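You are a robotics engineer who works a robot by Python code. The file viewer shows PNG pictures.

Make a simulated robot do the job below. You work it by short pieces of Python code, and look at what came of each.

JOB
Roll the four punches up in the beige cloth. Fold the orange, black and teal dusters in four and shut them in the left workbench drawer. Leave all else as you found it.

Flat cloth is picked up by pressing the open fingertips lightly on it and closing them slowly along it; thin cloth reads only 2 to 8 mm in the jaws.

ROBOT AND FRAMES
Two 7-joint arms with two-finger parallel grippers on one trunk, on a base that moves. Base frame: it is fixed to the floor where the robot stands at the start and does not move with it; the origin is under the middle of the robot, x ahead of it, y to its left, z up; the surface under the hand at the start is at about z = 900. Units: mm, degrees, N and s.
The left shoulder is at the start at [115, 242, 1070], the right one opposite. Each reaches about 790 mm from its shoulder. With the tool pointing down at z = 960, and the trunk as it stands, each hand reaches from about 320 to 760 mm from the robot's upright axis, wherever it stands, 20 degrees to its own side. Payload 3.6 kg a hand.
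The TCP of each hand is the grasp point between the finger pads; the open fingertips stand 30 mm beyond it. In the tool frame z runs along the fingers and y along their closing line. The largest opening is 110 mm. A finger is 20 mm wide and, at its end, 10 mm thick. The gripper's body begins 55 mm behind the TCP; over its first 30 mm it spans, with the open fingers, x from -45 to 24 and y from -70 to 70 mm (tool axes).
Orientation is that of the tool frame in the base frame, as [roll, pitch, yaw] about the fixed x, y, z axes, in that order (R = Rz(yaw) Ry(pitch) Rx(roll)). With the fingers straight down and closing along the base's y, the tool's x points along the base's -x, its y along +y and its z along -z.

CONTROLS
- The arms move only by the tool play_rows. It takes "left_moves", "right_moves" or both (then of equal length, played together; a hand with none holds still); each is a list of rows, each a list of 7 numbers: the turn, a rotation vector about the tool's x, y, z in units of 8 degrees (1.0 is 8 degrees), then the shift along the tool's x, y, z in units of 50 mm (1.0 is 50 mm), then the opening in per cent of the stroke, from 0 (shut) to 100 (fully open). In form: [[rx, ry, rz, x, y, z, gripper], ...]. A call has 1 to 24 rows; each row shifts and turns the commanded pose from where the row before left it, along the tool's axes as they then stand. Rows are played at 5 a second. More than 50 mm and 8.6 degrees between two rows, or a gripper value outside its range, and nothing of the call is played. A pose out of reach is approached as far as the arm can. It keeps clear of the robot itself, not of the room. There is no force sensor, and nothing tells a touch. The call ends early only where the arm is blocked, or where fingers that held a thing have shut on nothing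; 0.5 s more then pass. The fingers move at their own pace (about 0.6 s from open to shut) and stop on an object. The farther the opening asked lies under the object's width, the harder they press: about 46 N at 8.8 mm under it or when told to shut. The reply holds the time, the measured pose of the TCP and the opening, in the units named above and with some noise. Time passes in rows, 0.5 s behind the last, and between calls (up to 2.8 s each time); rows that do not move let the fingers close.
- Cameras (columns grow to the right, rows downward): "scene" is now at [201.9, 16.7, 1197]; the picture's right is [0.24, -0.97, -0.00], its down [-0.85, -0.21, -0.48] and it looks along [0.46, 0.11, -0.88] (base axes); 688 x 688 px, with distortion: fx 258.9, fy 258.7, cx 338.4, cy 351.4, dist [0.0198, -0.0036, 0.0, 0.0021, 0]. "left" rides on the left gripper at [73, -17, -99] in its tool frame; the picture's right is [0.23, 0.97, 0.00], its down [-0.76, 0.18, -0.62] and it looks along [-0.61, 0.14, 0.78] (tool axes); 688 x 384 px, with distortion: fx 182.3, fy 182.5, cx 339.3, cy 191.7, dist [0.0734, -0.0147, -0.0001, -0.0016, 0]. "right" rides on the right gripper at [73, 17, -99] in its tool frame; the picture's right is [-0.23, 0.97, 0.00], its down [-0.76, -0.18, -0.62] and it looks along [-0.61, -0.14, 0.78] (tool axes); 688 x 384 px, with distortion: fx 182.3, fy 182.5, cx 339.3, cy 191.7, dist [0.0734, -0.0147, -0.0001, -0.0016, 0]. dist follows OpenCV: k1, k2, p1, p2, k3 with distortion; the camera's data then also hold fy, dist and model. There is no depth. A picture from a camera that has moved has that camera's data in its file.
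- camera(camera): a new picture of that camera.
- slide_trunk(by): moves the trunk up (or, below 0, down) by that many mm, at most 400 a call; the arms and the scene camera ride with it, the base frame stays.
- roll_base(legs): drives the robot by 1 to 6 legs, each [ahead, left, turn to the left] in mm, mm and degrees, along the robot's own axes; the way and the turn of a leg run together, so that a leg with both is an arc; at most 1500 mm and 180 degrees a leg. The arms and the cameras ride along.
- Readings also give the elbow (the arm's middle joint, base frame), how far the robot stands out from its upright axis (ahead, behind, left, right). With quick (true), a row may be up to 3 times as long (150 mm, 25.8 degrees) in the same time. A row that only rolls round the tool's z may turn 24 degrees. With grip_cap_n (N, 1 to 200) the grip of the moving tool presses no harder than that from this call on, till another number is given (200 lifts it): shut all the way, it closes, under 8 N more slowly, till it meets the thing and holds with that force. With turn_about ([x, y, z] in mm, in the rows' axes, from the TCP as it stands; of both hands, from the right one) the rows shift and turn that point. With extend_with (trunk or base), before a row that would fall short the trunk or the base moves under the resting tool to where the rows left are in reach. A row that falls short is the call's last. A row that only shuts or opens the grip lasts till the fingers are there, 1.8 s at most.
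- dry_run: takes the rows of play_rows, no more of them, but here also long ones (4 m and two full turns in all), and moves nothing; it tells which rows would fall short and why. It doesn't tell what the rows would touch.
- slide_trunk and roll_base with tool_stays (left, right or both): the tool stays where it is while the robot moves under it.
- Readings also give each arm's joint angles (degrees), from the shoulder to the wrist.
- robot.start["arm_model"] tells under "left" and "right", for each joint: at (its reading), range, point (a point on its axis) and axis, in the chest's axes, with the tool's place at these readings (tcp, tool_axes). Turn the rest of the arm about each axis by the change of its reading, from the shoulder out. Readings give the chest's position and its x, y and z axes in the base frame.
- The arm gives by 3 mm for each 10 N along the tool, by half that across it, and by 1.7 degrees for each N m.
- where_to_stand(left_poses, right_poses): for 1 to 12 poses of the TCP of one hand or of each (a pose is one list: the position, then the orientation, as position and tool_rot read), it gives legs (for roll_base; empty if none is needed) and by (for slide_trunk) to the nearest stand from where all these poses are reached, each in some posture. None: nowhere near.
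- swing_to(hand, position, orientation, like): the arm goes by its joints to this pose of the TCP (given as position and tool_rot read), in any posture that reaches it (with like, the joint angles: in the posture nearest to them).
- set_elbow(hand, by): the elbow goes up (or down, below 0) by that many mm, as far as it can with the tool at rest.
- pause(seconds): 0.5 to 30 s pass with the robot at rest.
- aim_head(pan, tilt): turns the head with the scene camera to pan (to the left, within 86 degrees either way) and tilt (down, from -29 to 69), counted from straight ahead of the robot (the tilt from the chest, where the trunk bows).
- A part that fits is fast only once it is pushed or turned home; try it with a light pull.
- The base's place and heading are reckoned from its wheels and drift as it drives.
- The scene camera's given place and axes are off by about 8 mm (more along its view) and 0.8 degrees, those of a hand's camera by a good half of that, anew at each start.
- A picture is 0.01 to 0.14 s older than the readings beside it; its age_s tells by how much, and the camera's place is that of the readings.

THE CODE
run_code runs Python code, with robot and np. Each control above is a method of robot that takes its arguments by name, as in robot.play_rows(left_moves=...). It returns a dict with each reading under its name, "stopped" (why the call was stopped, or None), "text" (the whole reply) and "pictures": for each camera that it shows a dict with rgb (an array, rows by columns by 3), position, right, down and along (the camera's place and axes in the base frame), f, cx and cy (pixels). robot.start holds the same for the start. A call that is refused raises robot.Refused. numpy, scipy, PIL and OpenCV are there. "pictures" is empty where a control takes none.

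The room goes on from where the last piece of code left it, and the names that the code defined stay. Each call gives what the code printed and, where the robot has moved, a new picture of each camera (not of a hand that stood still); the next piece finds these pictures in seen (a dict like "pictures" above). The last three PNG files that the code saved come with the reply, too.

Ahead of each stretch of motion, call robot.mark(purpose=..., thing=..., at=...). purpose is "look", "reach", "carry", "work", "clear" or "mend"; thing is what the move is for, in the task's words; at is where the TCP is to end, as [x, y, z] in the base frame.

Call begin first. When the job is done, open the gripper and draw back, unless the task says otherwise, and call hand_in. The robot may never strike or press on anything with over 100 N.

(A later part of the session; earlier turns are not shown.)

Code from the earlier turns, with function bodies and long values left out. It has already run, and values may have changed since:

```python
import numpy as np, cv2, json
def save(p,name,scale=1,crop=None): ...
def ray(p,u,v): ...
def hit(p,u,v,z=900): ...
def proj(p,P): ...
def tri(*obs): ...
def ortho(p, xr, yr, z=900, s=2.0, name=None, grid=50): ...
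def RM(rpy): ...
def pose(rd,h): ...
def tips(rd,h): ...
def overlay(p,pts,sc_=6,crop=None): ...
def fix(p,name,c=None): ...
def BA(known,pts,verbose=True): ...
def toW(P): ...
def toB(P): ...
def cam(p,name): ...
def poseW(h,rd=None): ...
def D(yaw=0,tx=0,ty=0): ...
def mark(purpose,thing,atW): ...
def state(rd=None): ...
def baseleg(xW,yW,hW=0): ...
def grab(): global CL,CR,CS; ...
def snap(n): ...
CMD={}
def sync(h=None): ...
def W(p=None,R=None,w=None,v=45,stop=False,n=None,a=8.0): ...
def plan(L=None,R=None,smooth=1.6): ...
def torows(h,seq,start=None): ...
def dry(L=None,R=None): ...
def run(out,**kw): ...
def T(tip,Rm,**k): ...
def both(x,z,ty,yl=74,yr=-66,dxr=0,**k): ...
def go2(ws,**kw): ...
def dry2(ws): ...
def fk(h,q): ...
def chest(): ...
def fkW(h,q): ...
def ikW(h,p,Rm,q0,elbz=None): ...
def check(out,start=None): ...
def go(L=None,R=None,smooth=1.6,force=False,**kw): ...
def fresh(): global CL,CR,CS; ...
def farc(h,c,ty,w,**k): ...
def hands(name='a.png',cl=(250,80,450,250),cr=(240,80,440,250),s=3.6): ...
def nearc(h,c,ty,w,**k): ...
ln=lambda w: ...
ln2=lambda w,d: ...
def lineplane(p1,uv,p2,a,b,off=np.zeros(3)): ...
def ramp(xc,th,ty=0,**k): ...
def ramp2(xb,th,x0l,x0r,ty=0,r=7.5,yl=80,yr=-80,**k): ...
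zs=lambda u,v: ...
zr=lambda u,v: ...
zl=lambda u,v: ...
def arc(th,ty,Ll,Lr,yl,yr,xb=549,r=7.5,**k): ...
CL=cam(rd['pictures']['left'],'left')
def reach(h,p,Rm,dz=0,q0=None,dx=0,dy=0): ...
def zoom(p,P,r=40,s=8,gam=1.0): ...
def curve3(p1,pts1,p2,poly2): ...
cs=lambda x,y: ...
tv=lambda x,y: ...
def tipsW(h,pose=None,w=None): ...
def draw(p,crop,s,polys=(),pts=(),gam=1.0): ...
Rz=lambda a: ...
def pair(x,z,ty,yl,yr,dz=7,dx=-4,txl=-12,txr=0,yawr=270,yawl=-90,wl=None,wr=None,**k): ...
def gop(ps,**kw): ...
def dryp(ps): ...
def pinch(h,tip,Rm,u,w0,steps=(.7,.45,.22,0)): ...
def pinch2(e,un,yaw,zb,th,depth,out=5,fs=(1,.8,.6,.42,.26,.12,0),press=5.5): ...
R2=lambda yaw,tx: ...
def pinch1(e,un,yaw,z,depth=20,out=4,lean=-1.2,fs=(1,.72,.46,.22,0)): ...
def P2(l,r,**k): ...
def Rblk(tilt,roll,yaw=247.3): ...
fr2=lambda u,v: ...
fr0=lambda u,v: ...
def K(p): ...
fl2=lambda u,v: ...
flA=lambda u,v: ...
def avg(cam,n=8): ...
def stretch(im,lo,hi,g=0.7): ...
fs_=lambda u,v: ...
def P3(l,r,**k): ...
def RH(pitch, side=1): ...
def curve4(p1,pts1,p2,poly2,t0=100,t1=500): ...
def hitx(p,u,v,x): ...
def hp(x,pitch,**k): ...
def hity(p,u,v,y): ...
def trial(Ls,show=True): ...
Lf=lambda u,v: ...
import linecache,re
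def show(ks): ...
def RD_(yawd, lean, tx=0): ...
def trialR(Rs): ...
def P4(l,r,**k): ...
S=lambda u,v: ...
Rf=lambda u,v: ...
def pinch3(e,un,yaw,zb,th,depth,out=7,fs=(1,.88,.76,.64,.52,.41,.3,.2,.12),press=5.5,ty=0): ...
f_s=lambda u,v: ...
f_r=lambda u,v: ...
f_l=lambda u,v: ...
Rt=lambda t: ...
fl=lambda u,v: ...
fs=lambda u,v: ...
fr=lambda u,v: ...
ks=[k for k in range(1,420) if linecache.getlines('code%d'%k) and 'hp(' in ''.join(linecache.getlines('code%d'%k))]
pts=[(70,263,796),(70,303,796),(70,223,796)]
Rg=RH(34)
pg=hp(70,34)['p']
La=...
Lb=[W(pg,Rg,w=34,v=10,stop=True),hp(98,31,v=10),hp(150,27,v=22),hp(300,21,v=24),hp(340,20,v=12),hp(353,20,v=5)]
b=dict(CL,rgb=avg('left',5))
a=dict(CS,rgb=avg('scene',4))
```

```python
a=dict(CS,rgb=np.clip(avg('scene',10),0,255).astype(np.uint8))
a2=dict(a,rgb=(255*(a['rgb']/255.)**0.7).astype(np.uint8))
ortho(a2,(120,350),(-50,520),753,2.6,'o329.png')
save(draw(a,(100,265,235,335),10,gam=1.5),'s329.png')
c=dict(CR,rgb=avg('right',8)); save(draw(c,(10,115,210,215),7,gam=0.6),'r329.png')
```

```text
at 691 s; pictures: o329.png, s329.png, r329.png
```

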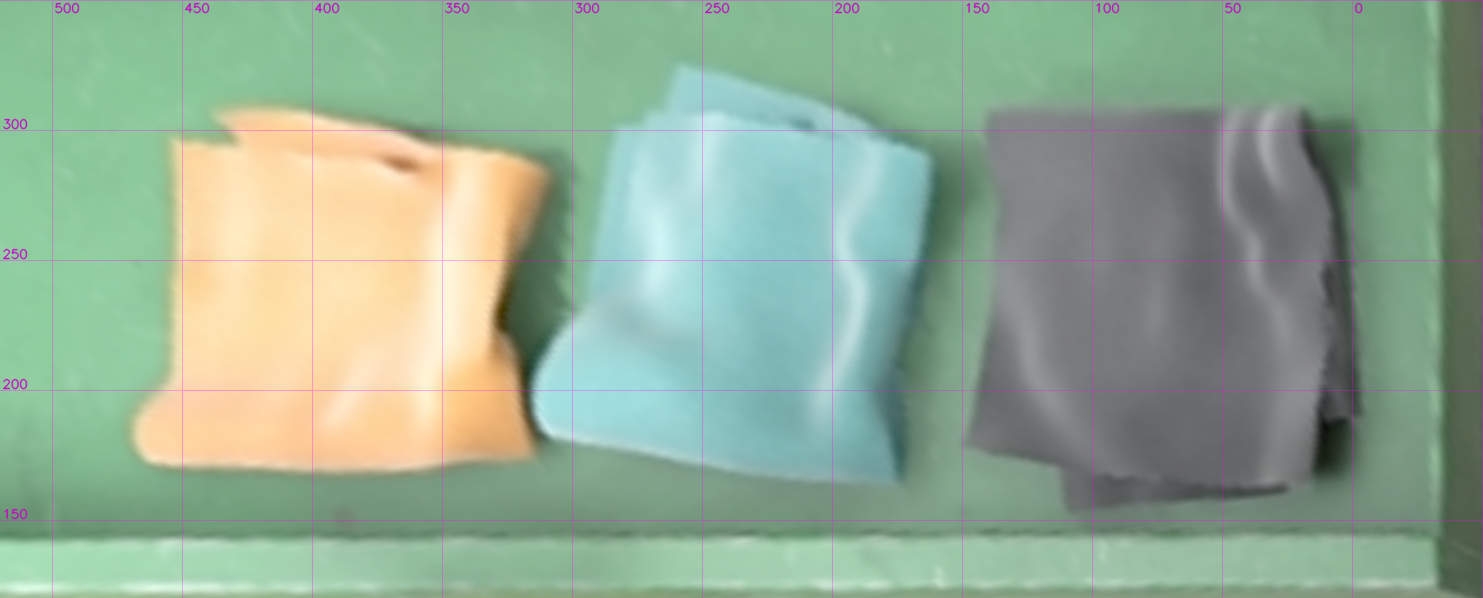

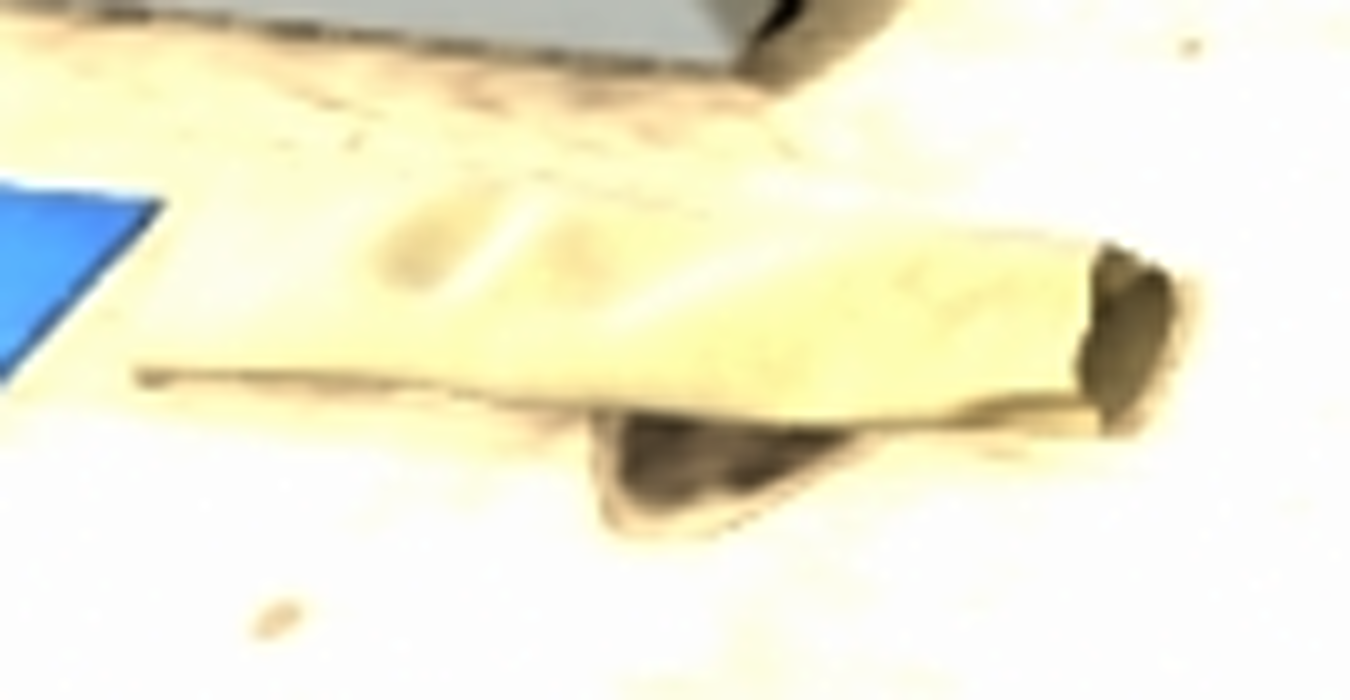

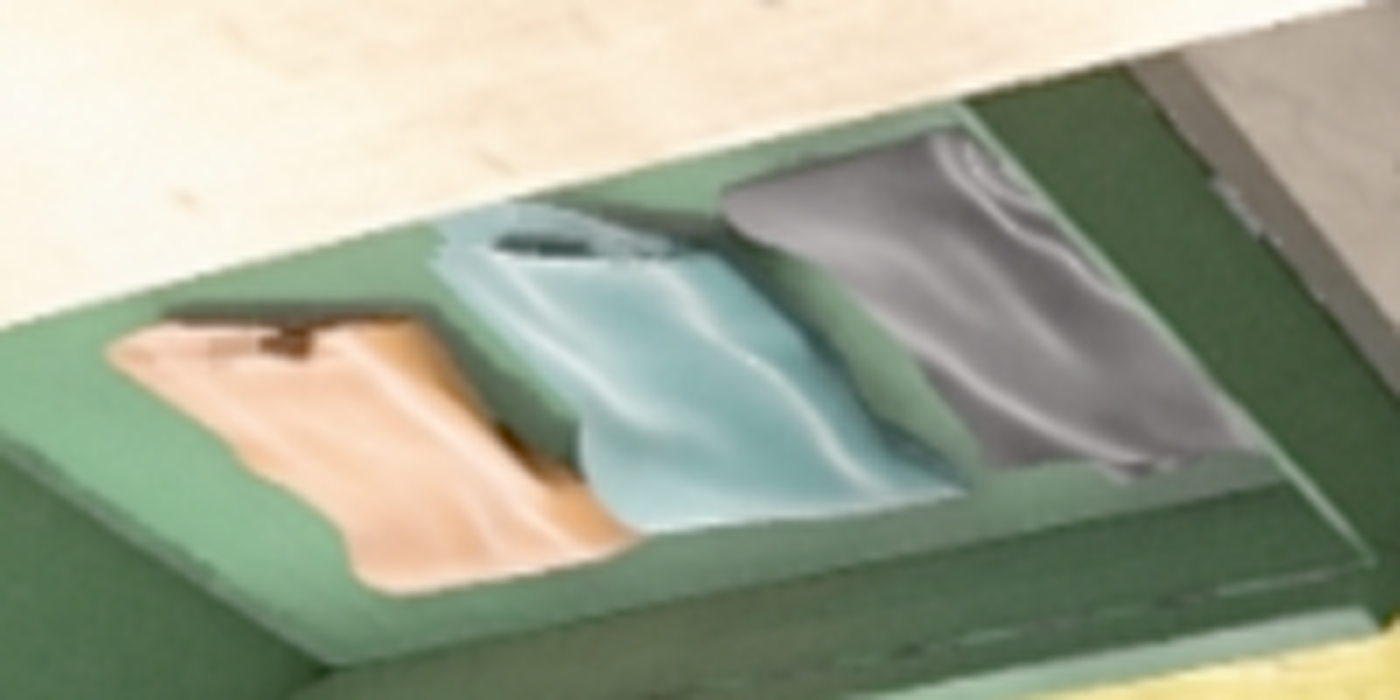

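```python
X=hit(a,168,311,900); print(X)
s0=robot.start['pictures']; print(s0.keys())
ims=[]
for k in s0:
    p=dict(s0[k]); 
    try:
        uv=proj(p,X[None])[0]; print(k,uv)
        if 0<=uv[0]<688 and 0<=uv[1]<p['rgb'].shape[0]:
            u0,v0=int(uv[0])-60,int(uv[1])-50
            ims.append(draw(p,(u0,v0,u0+120,v0+100),6,pts=[X]))
    except Exception as ex: print(k,ex)
save(np.hstack(ims),'k330.png')
import glob,os
fs_=sorted(glob.glob('*.png'),key=os.path.getmtime); print(fs_)
```

```text
[423.5 255.6 900. ]
dict_keys(['scene', 'right', 'left'])
scene [219.3 287.2]
right [-10000. -10000.]
left [304.7 103.6]
['b.png', 'c.png', 'o.png', 'a.png', 's.png', 'r.png', 'l.png', 's2.png', 'l2.png', 's3.png', 'r3.png', 'o2.png', 'o1.png', 'l3.png', 's300.png', 'l300.png', 'l301.png', 's301.png', 'o302.png', 's302.png', 'o303.png', 's303.png', 'o304.png', 'l304.png', 'l305.png', 'l306.png', 'l307.png', 'r308.png', 'l308.png', 's308.png', 'l309.png', 'l310.png', 'r310.png', 'l311.png', 'l312.png', 's312.png', 'r312.png', 'l313.png', 'l314.png', 'r314.png', 's314.png', 'o315.png', 's315.png', 'o316.png', 'l316.png', 'l317.png', 'l318.png', 'r319.png', 'l320.png', 'l321.png', 'r322.png', 'l322.png', 'l322b.png', 'l323.png', 's323.png', 'l324.png', 'o324.png', 's324.png', 'l325.png', 's325.png', 'r325.png', 'l326.png', 's326.png', 'r326.png', 'h327.png', 'h328.png', 'o329.png', 's329.png', 'r329.png', 'k330.png']
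at 691 s; pictures: k330.png
```

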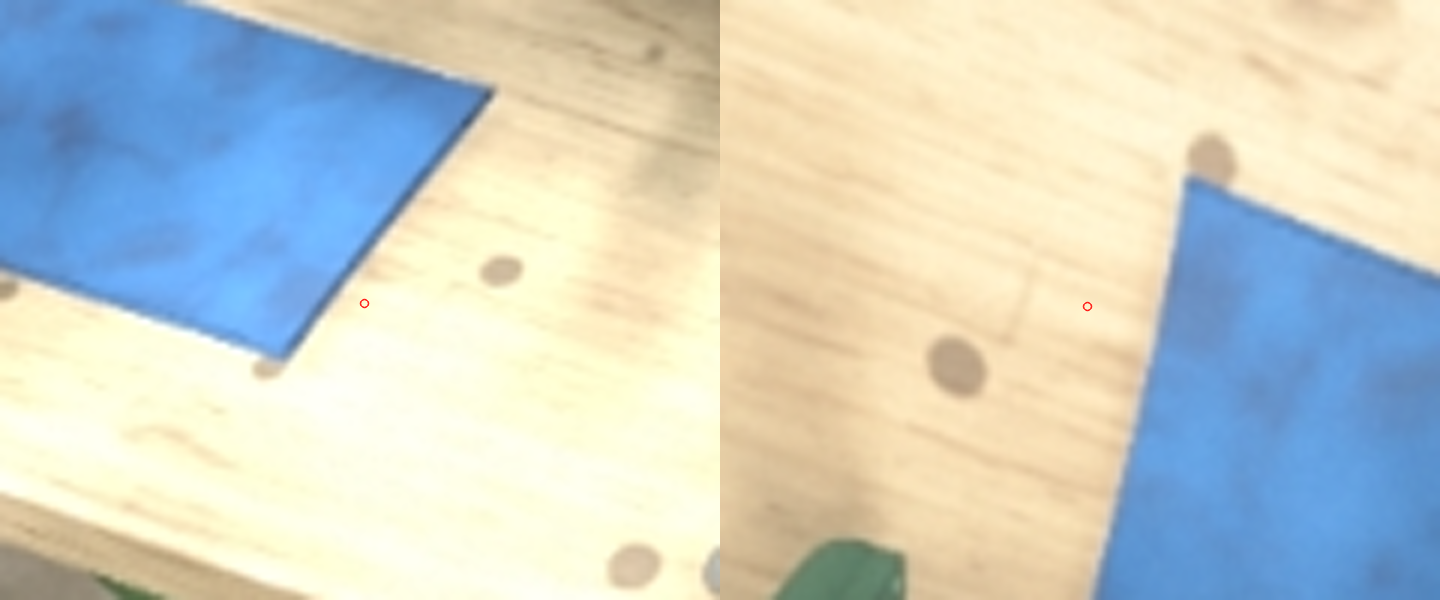

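```python
XB=toB(X); ims=[]
p=dict(s0['scene']); uv=proj(p,XB[None])[0]; print(uv)
u0,v0=int(uv[0])-110,int(uv[1])-100
save(draw(p,(u0,v0,u0+220,v0+170),5,pts=[XB],gam=1.3),'k331.png')
save(p['rgb'],'k331b.png')
```

```text
[328.2 318.2]
at 691 s; pictures: k331.png, k331b.png
```

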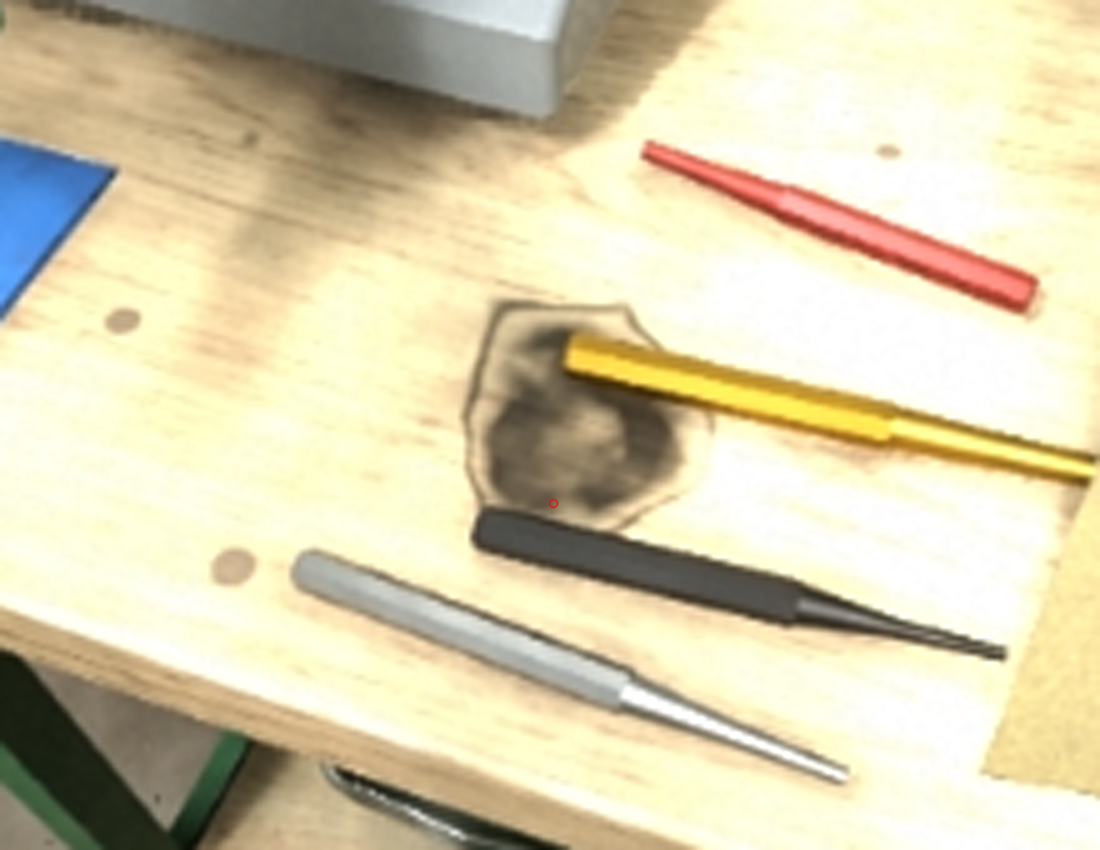

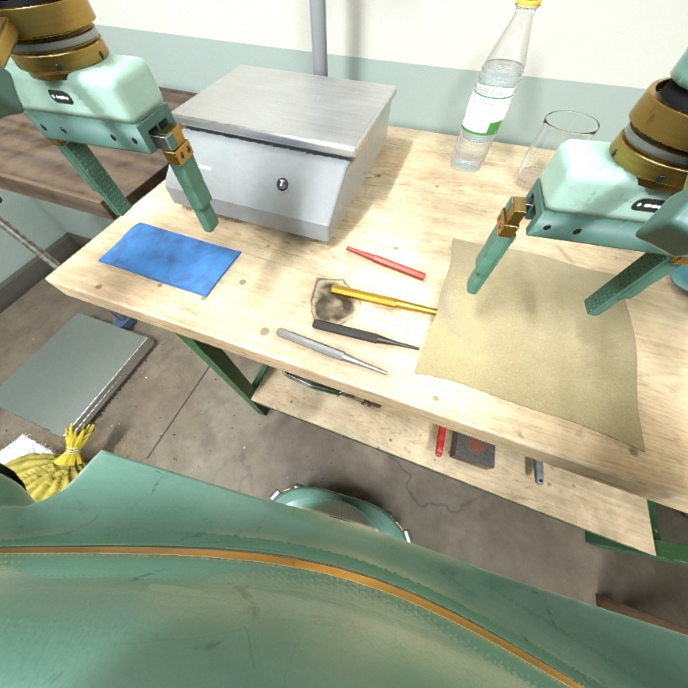

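```python
r=go(L=[W(pg,Rg,w=30,v=10,stop=True),W(w=12,n=1),W(w=0,n=1),W(n=2)],grip_cap_n=38)
print(r['stopped'])
mark('work','left workbench drawer',hp(354,20)['p'])
r=go(L=[hp(92,31.5,v=10),hp(150,27,v=20),hp(300,21,v=24),hp(340,20,v=12),hp(354,20,v=5)])
fresh(); state()
b=dict(CL,rgb=avg('left',5)); a=dict(CS,rgb=avg('scene',4))
save(draw(b,(150,0,600,300),3,gam=0.7),'l332.png')
```

```text
left [ 63.5 263.1 801.4] err [1.  0.1 0.4] rot 0.9 w 11.7 rows 7 q [35, 85, -136, 108, 73, 92, -141]
None
left [343.  265.3 798.5] err [-2.5  2.3 -0.6] rot 1.0 w 11.5 rows 18 q [46, 74, -107, 92, 95, 58, -130]
left [343.  265.3 798.5] yaw,tx,ty [-90.8  -0.2 -69.5] w 11.5 q [46, 74, -107, 92, 95, 58, -130] elb [  57.  326. 1128.]
right [ 306.1 -495.4 1155.1] yaw,tx,ty [179.8  -0.1  -0.2] w 26.1 q [141, 62, -118, 121, -103, 110, 18] elb [ 114. -712. 1332.]
t 696.9 stopped None base [-137.6, -330.6, -6.1] chest [ -33. -206. 1224.]
at 697 s; pictures: scene, left, l332.png
```

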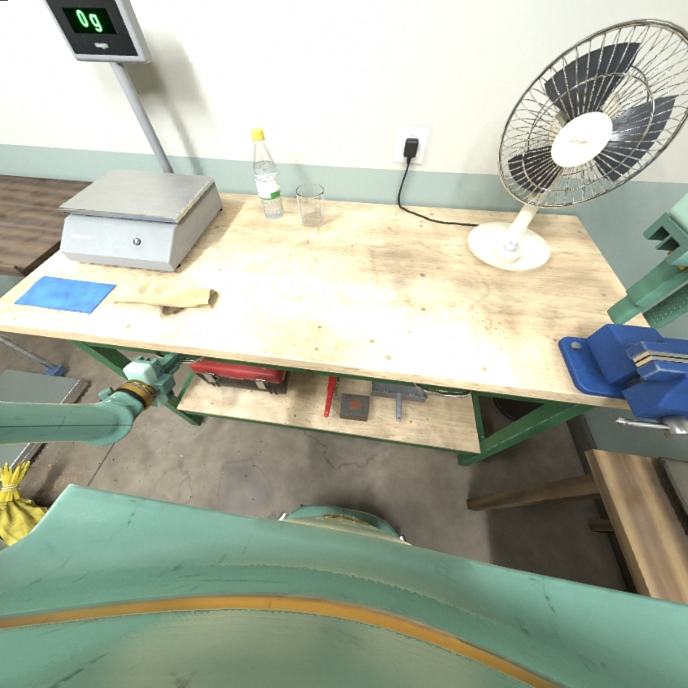

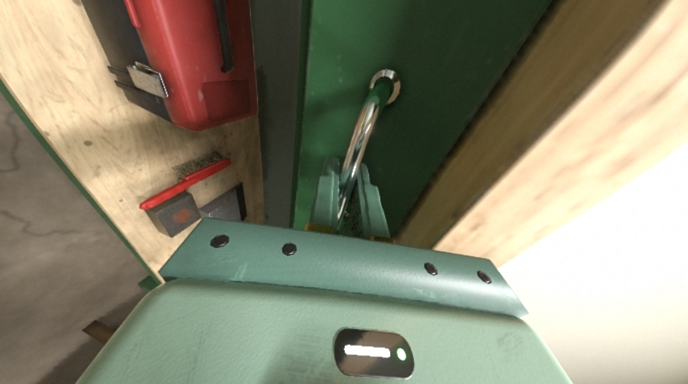

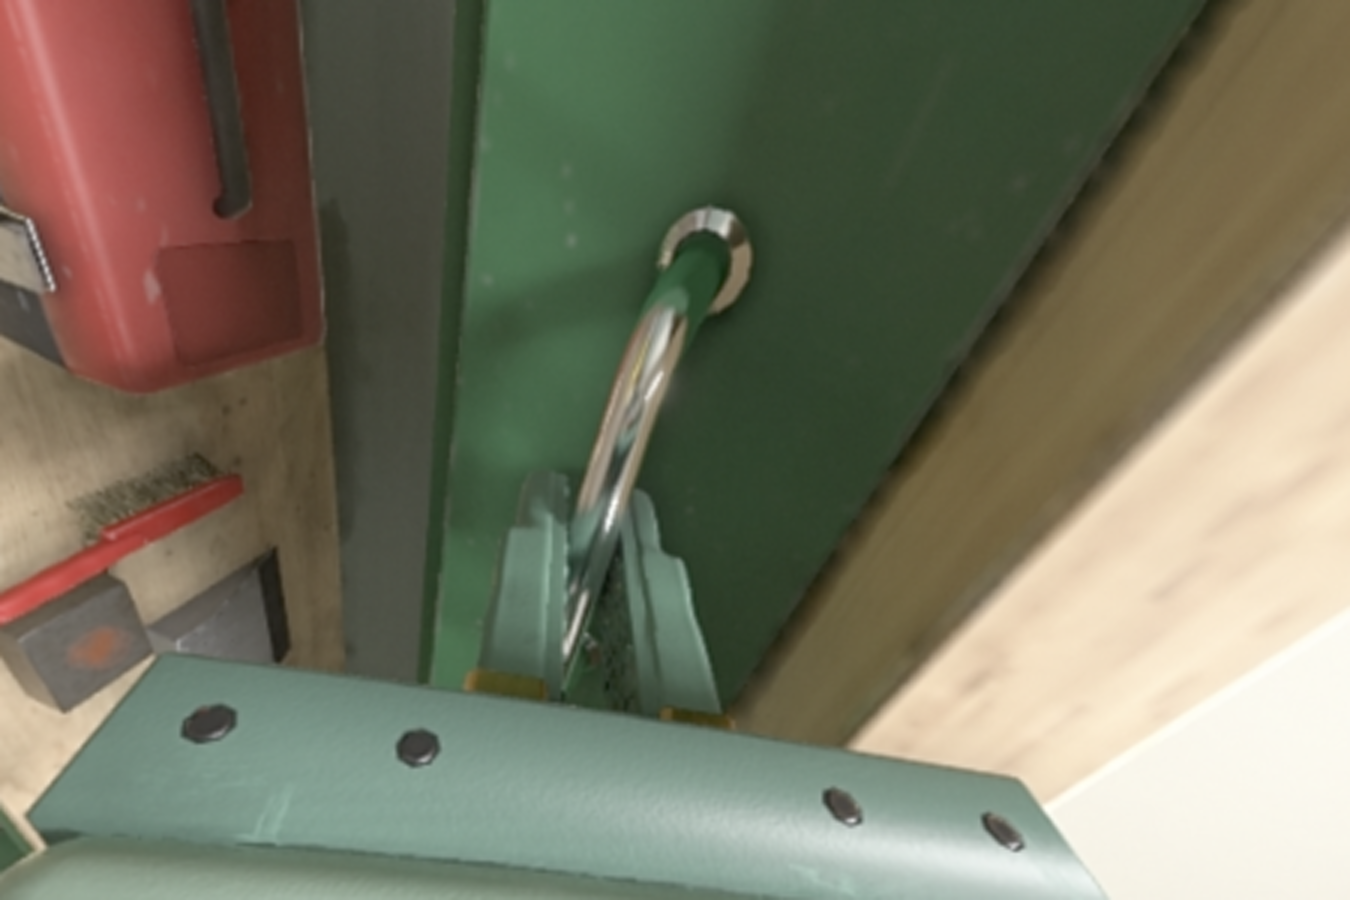

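```python
r=go(L=[hp(358,20,v=4),W(n=1)])
state()
```

```text
left [343.1 265.3 798.5] err [-6.4  2.3 -0.6] rot 1.0 w 11.5 rows 2 q [46, 73, -106, 92, 95, 58, -130]
left [343.1 265.3 798.5] yaw,tx,ty [-90.9  -0.  -69.5] w 11.5 q [46, 73, -106, 92, 95, 58, -130] elb [  57.  325. 1127.]
right [ 305.6 -495.4 1155.3] yaw,tx,ty [179.8  -0.1  -0.3] w 26.1 q [141, 62, -118, 121, -103, 110, 18] elb [ 114. -712. 1332.]
t 697.4 stopped None base [-137.7, -330.6, -6.1] chest [ -34. -206. 1224.]
at 697 s; pictures: scene
```

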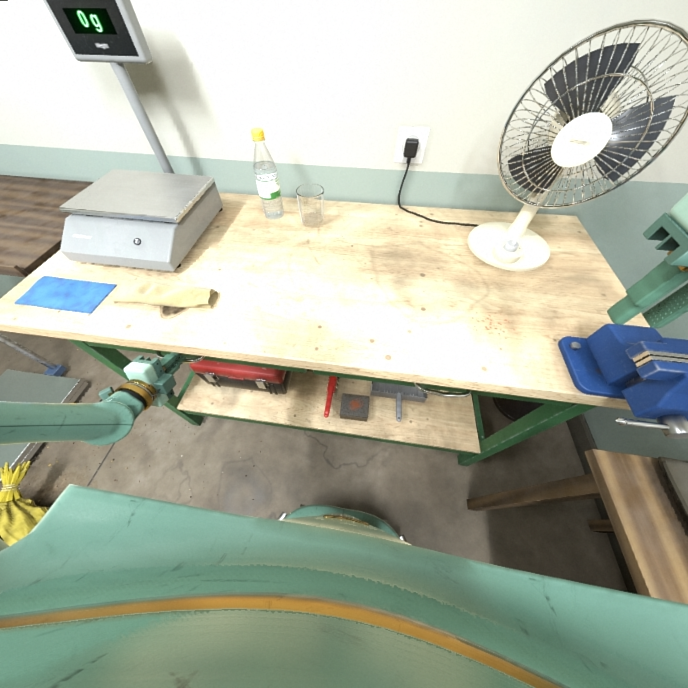

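```python
R20=RH(20); pc=hp(351.8,20)['p']+[0,1.5,0]
mark('clear','left workbench drawer',np.array([215,268,905]))
r=go(L=[W(pc,R20,w=20,n=1),W(w=36,n=1),W(n=1,stop=True),W(pc-45*R20[:,2],R20,w=38,v=22),W((262,266,840),RH(26),w=52,v=30),W((215,268,905),RH(40),w=75,v=28)])
fresh(); state()
b=dict(CL,rgb=avg('left',6)); a=dict(CS,rgb=avg('scene',5))
save(draw(b,(0,0,688,384),2,gam=0.8),'l334.png')
print('t',r['t'],r['stopped'])
```

```text
left [215.7 267.2 905.7] err [ 0.7 -0.8  0.7] rot 0.5 w 75.5 rows 10 q [45, 109, -102, 128, 116, 34, -142]
left [215.7 267.2 905.7] yaw,tx,ty [-90.3  -0.4 -50.2] w 75.5 q [45, 109, -102, 128, 116, 34, -142] elb [ -60.  340. 1277.]
right [ 307.  -496.3 1154.8] yaw,tx,ty [179.8  -0.1  -0.2] w 26.1 q [141, 62, -118, 121, -103, 110, 18] elb [ 114. -712. 1332.]
t 700.0 stopped None base [-137.5, -330.6, -6.1] chest [ -32. -207. 1225.]
t 700.0 None
at 700 s; pictures: scene, left, l334.png
```

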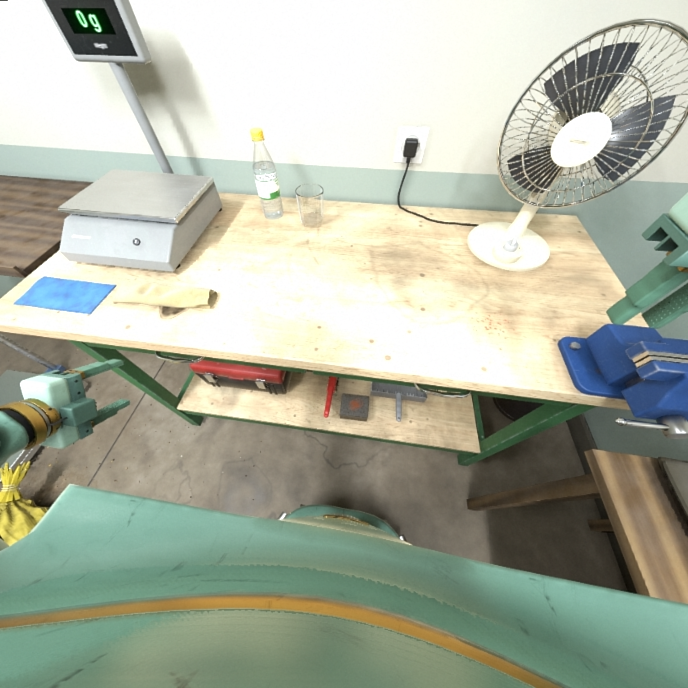

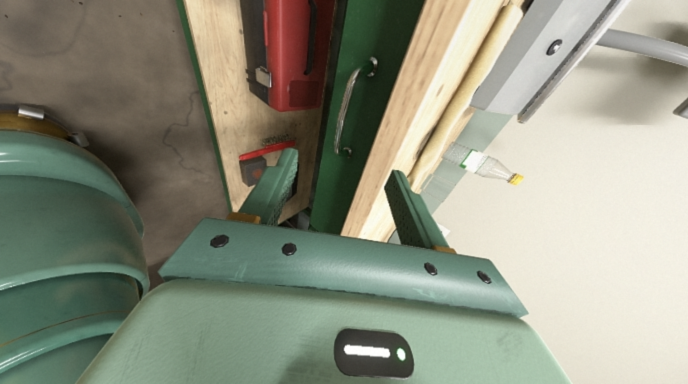

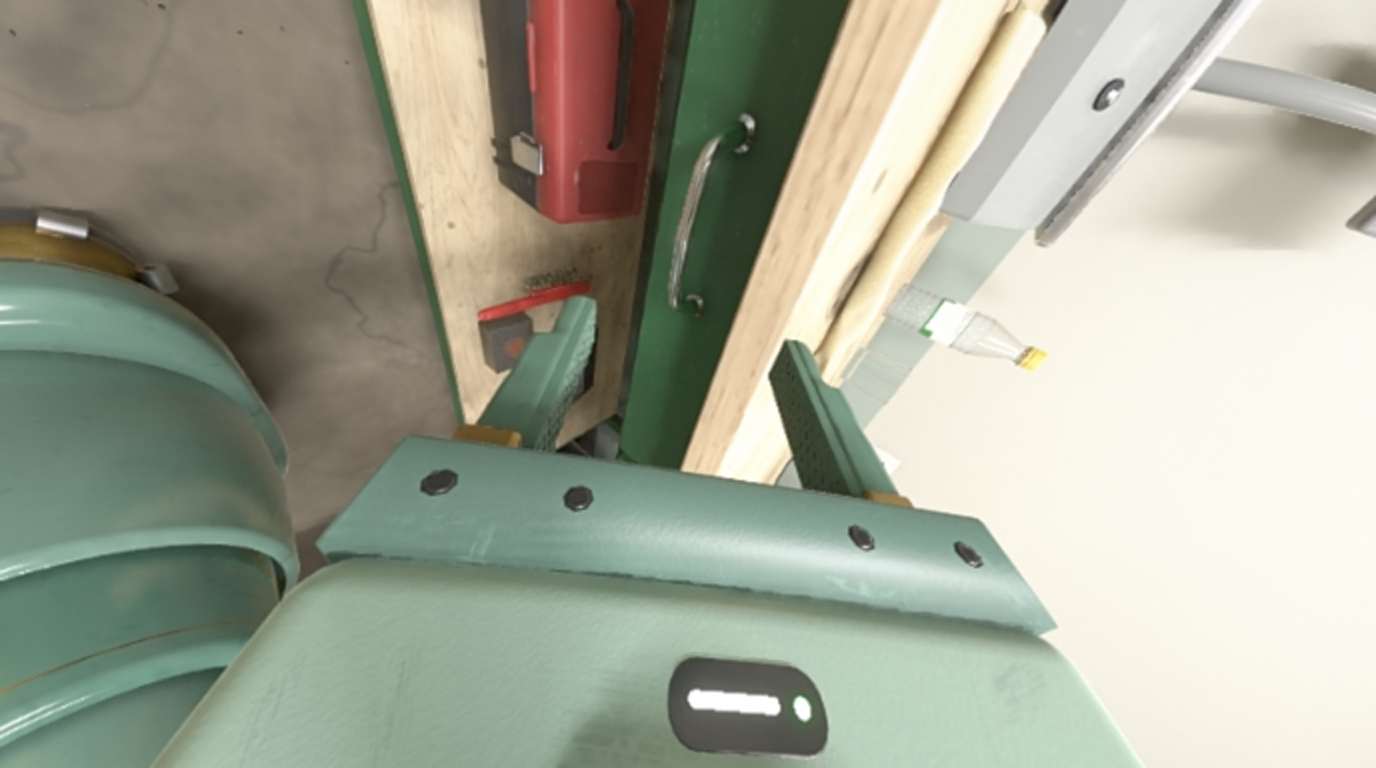

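```python
pts=[(352.5,263,796),(352.5,303,796),(352.5,223,796)]
save(np.hstack([draw(b,(300,30,410,180),6,pts=pts,gam=0.7),draw(a,(130,300,280,450),6,pts=pts,gam=0.8)]),'h335.png')
p=dict(s0['scene'])
for nm,uv0,uv1 in (('blue near-right',(206,297),(89,314)),('blue far-right',(241,252),(116,285)),('blue near-left',(100,260),(14,304)),('bottle foot',(464,168),(273,216)),('scale foot',(328,241),(173,272))):
    print(nm,toW(hit(p,*uv0,900)).round(),hit(a,*uv1,900).round())
save(draw(a,(0,100,688,460),2),'s335.png')
```

```text
blue near-right [399. 438. 900.] [388. 429. 900.]
blue far-right [500. 438. 900.] [487. 428. 900.]
blue near-left [408. 639. 900.] [391. 623. 900.]
bottle foot [875. 124. 900.] [857. 130. 900.]
scale foot [573. 312. 900.] [555. 313. 900.]
at 700 s; pictures: h335.png, s335.png
```

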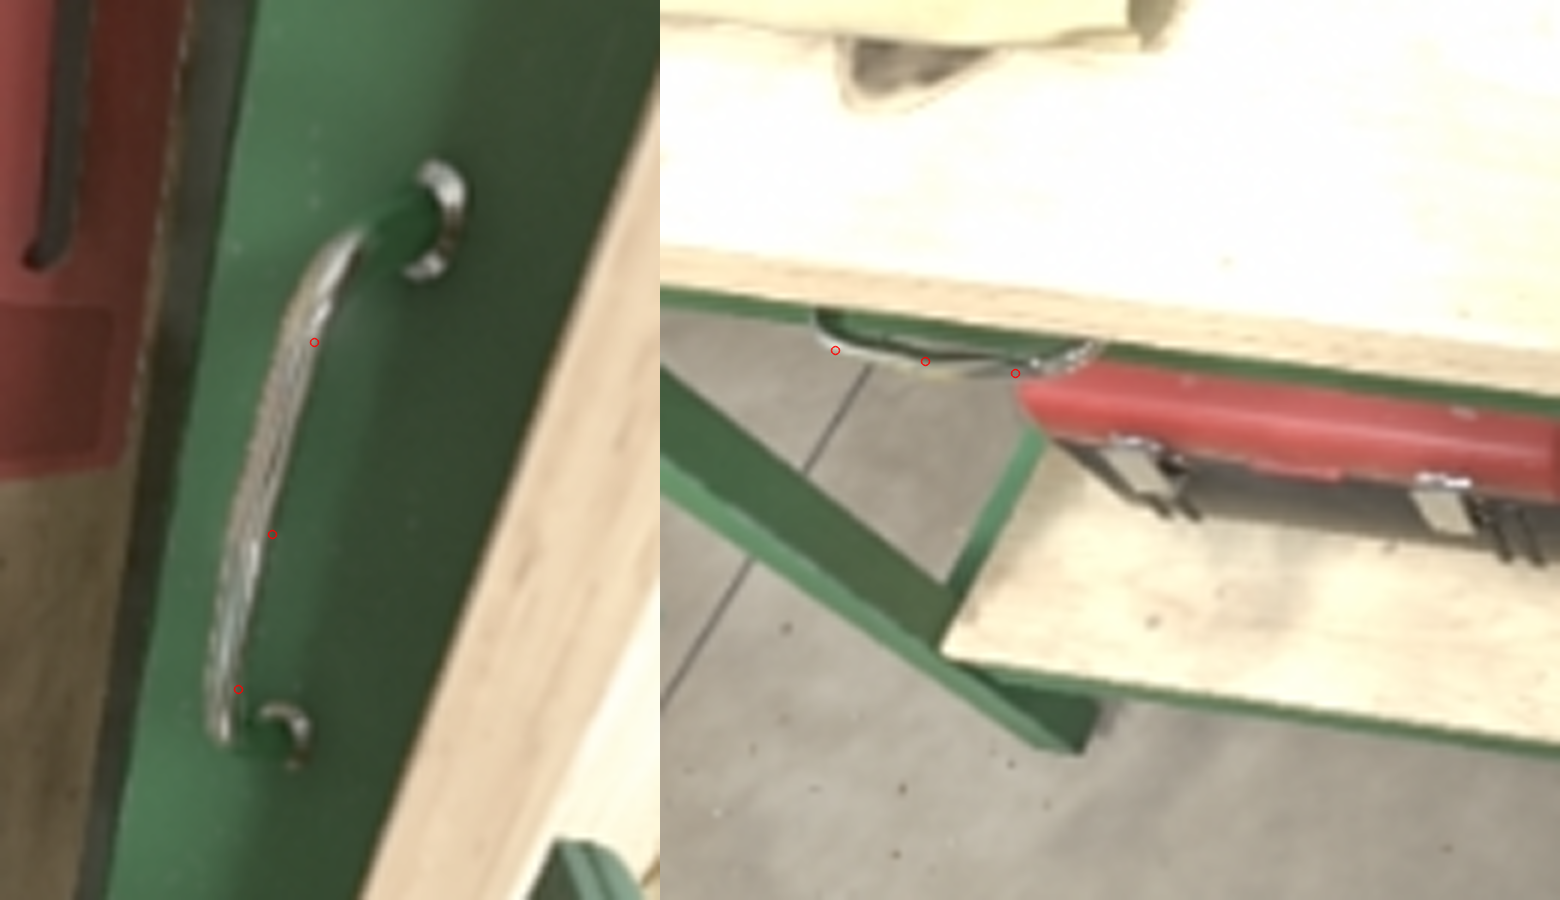

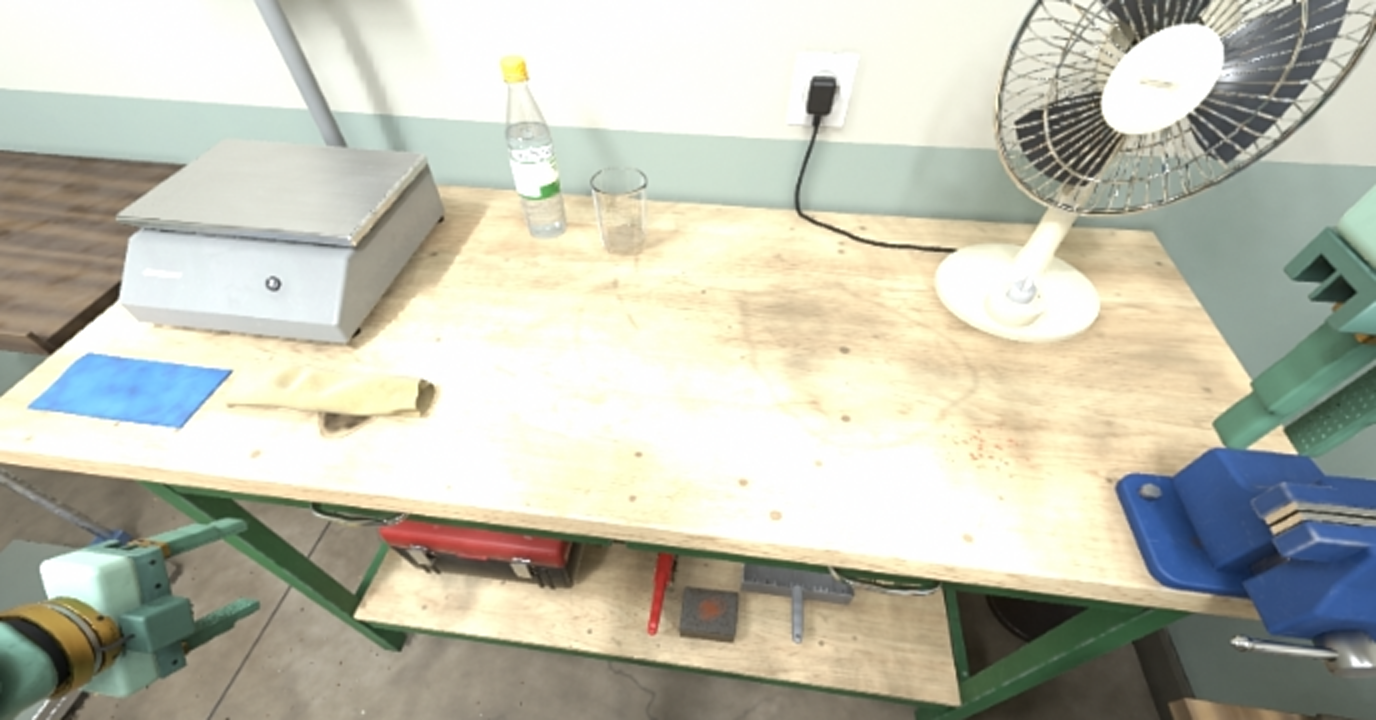

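```python
a=dict(CS,rgb=np.clip(avg('scene',10),0,255).astype(np.uint8))
ortho(a,(320,450),(-560,620),738,1.6,'o336.png',grid=0)
im=ortho(a,(325,400),(-520,380),796,2.1,'o336b.png',grid=0)
im=ortho(a,(340,440),(-200,100),738,5,'o336c.png',grid=0)
```

```text
at 700 s; pictures: o336.png, o336b.png, o336c.png
```

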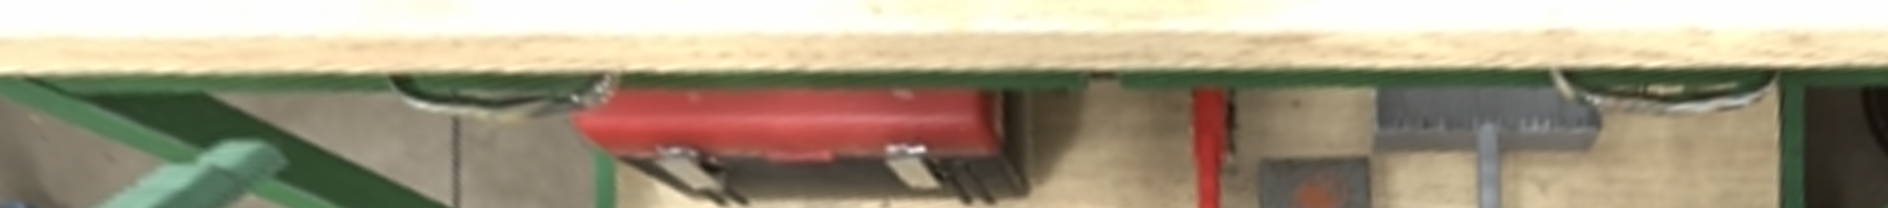

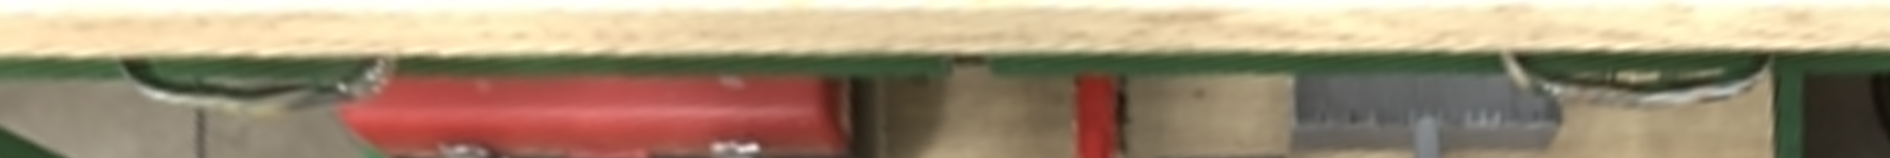

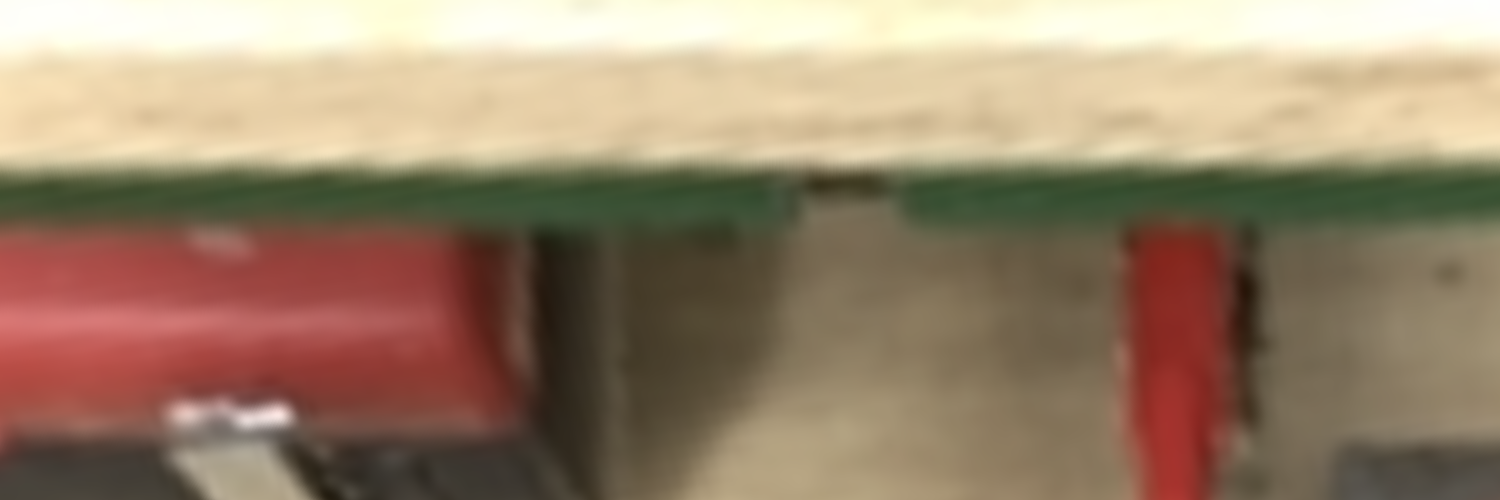

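```python
mark('clear','right hand',CMD['right'][0])
r=go(R=[W(w=75,n=1)])
state()
```

```text
right [ 306.4 -496.2 1155.1] err [-0.1 -0.2 -0.1] rot 0.0 w 75.1 rows 1 q [141, 62, -118, 121, -103, 110, 18]
left [215.7 267.2 905.8] yaw,tx,ty [-90.3  -0.3 -50.3] w 75.5 q [45, 109, -102, 128, 116, 34, -142] elb [ -60.  340. 1277.]
right [ 306.4 -496.2 1155.1] yaw,tx,ty [179.8  -0.1  -0.2] w 75.1 q [141, 62, -118, 121, -103, 110, 18] elb [ 114. -712. 1332.]
t 700.8 stopped None base [-137.5, -330.6, -6.1] chest [ -33. -207. 1225.]
at 701 s; pictures: scene, right
```

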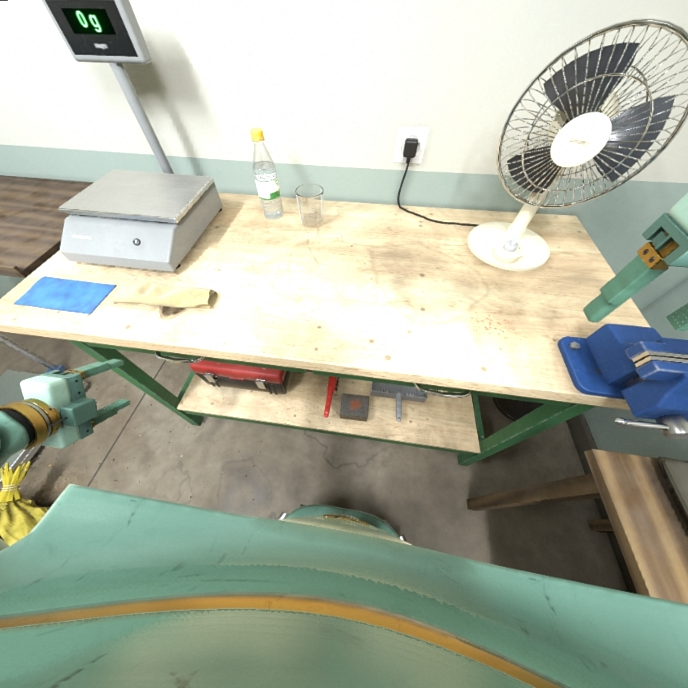

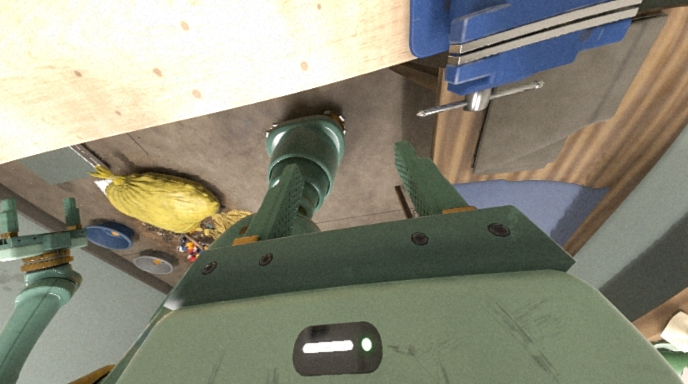

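Request:
hand_in()

```text
Handed in.
```

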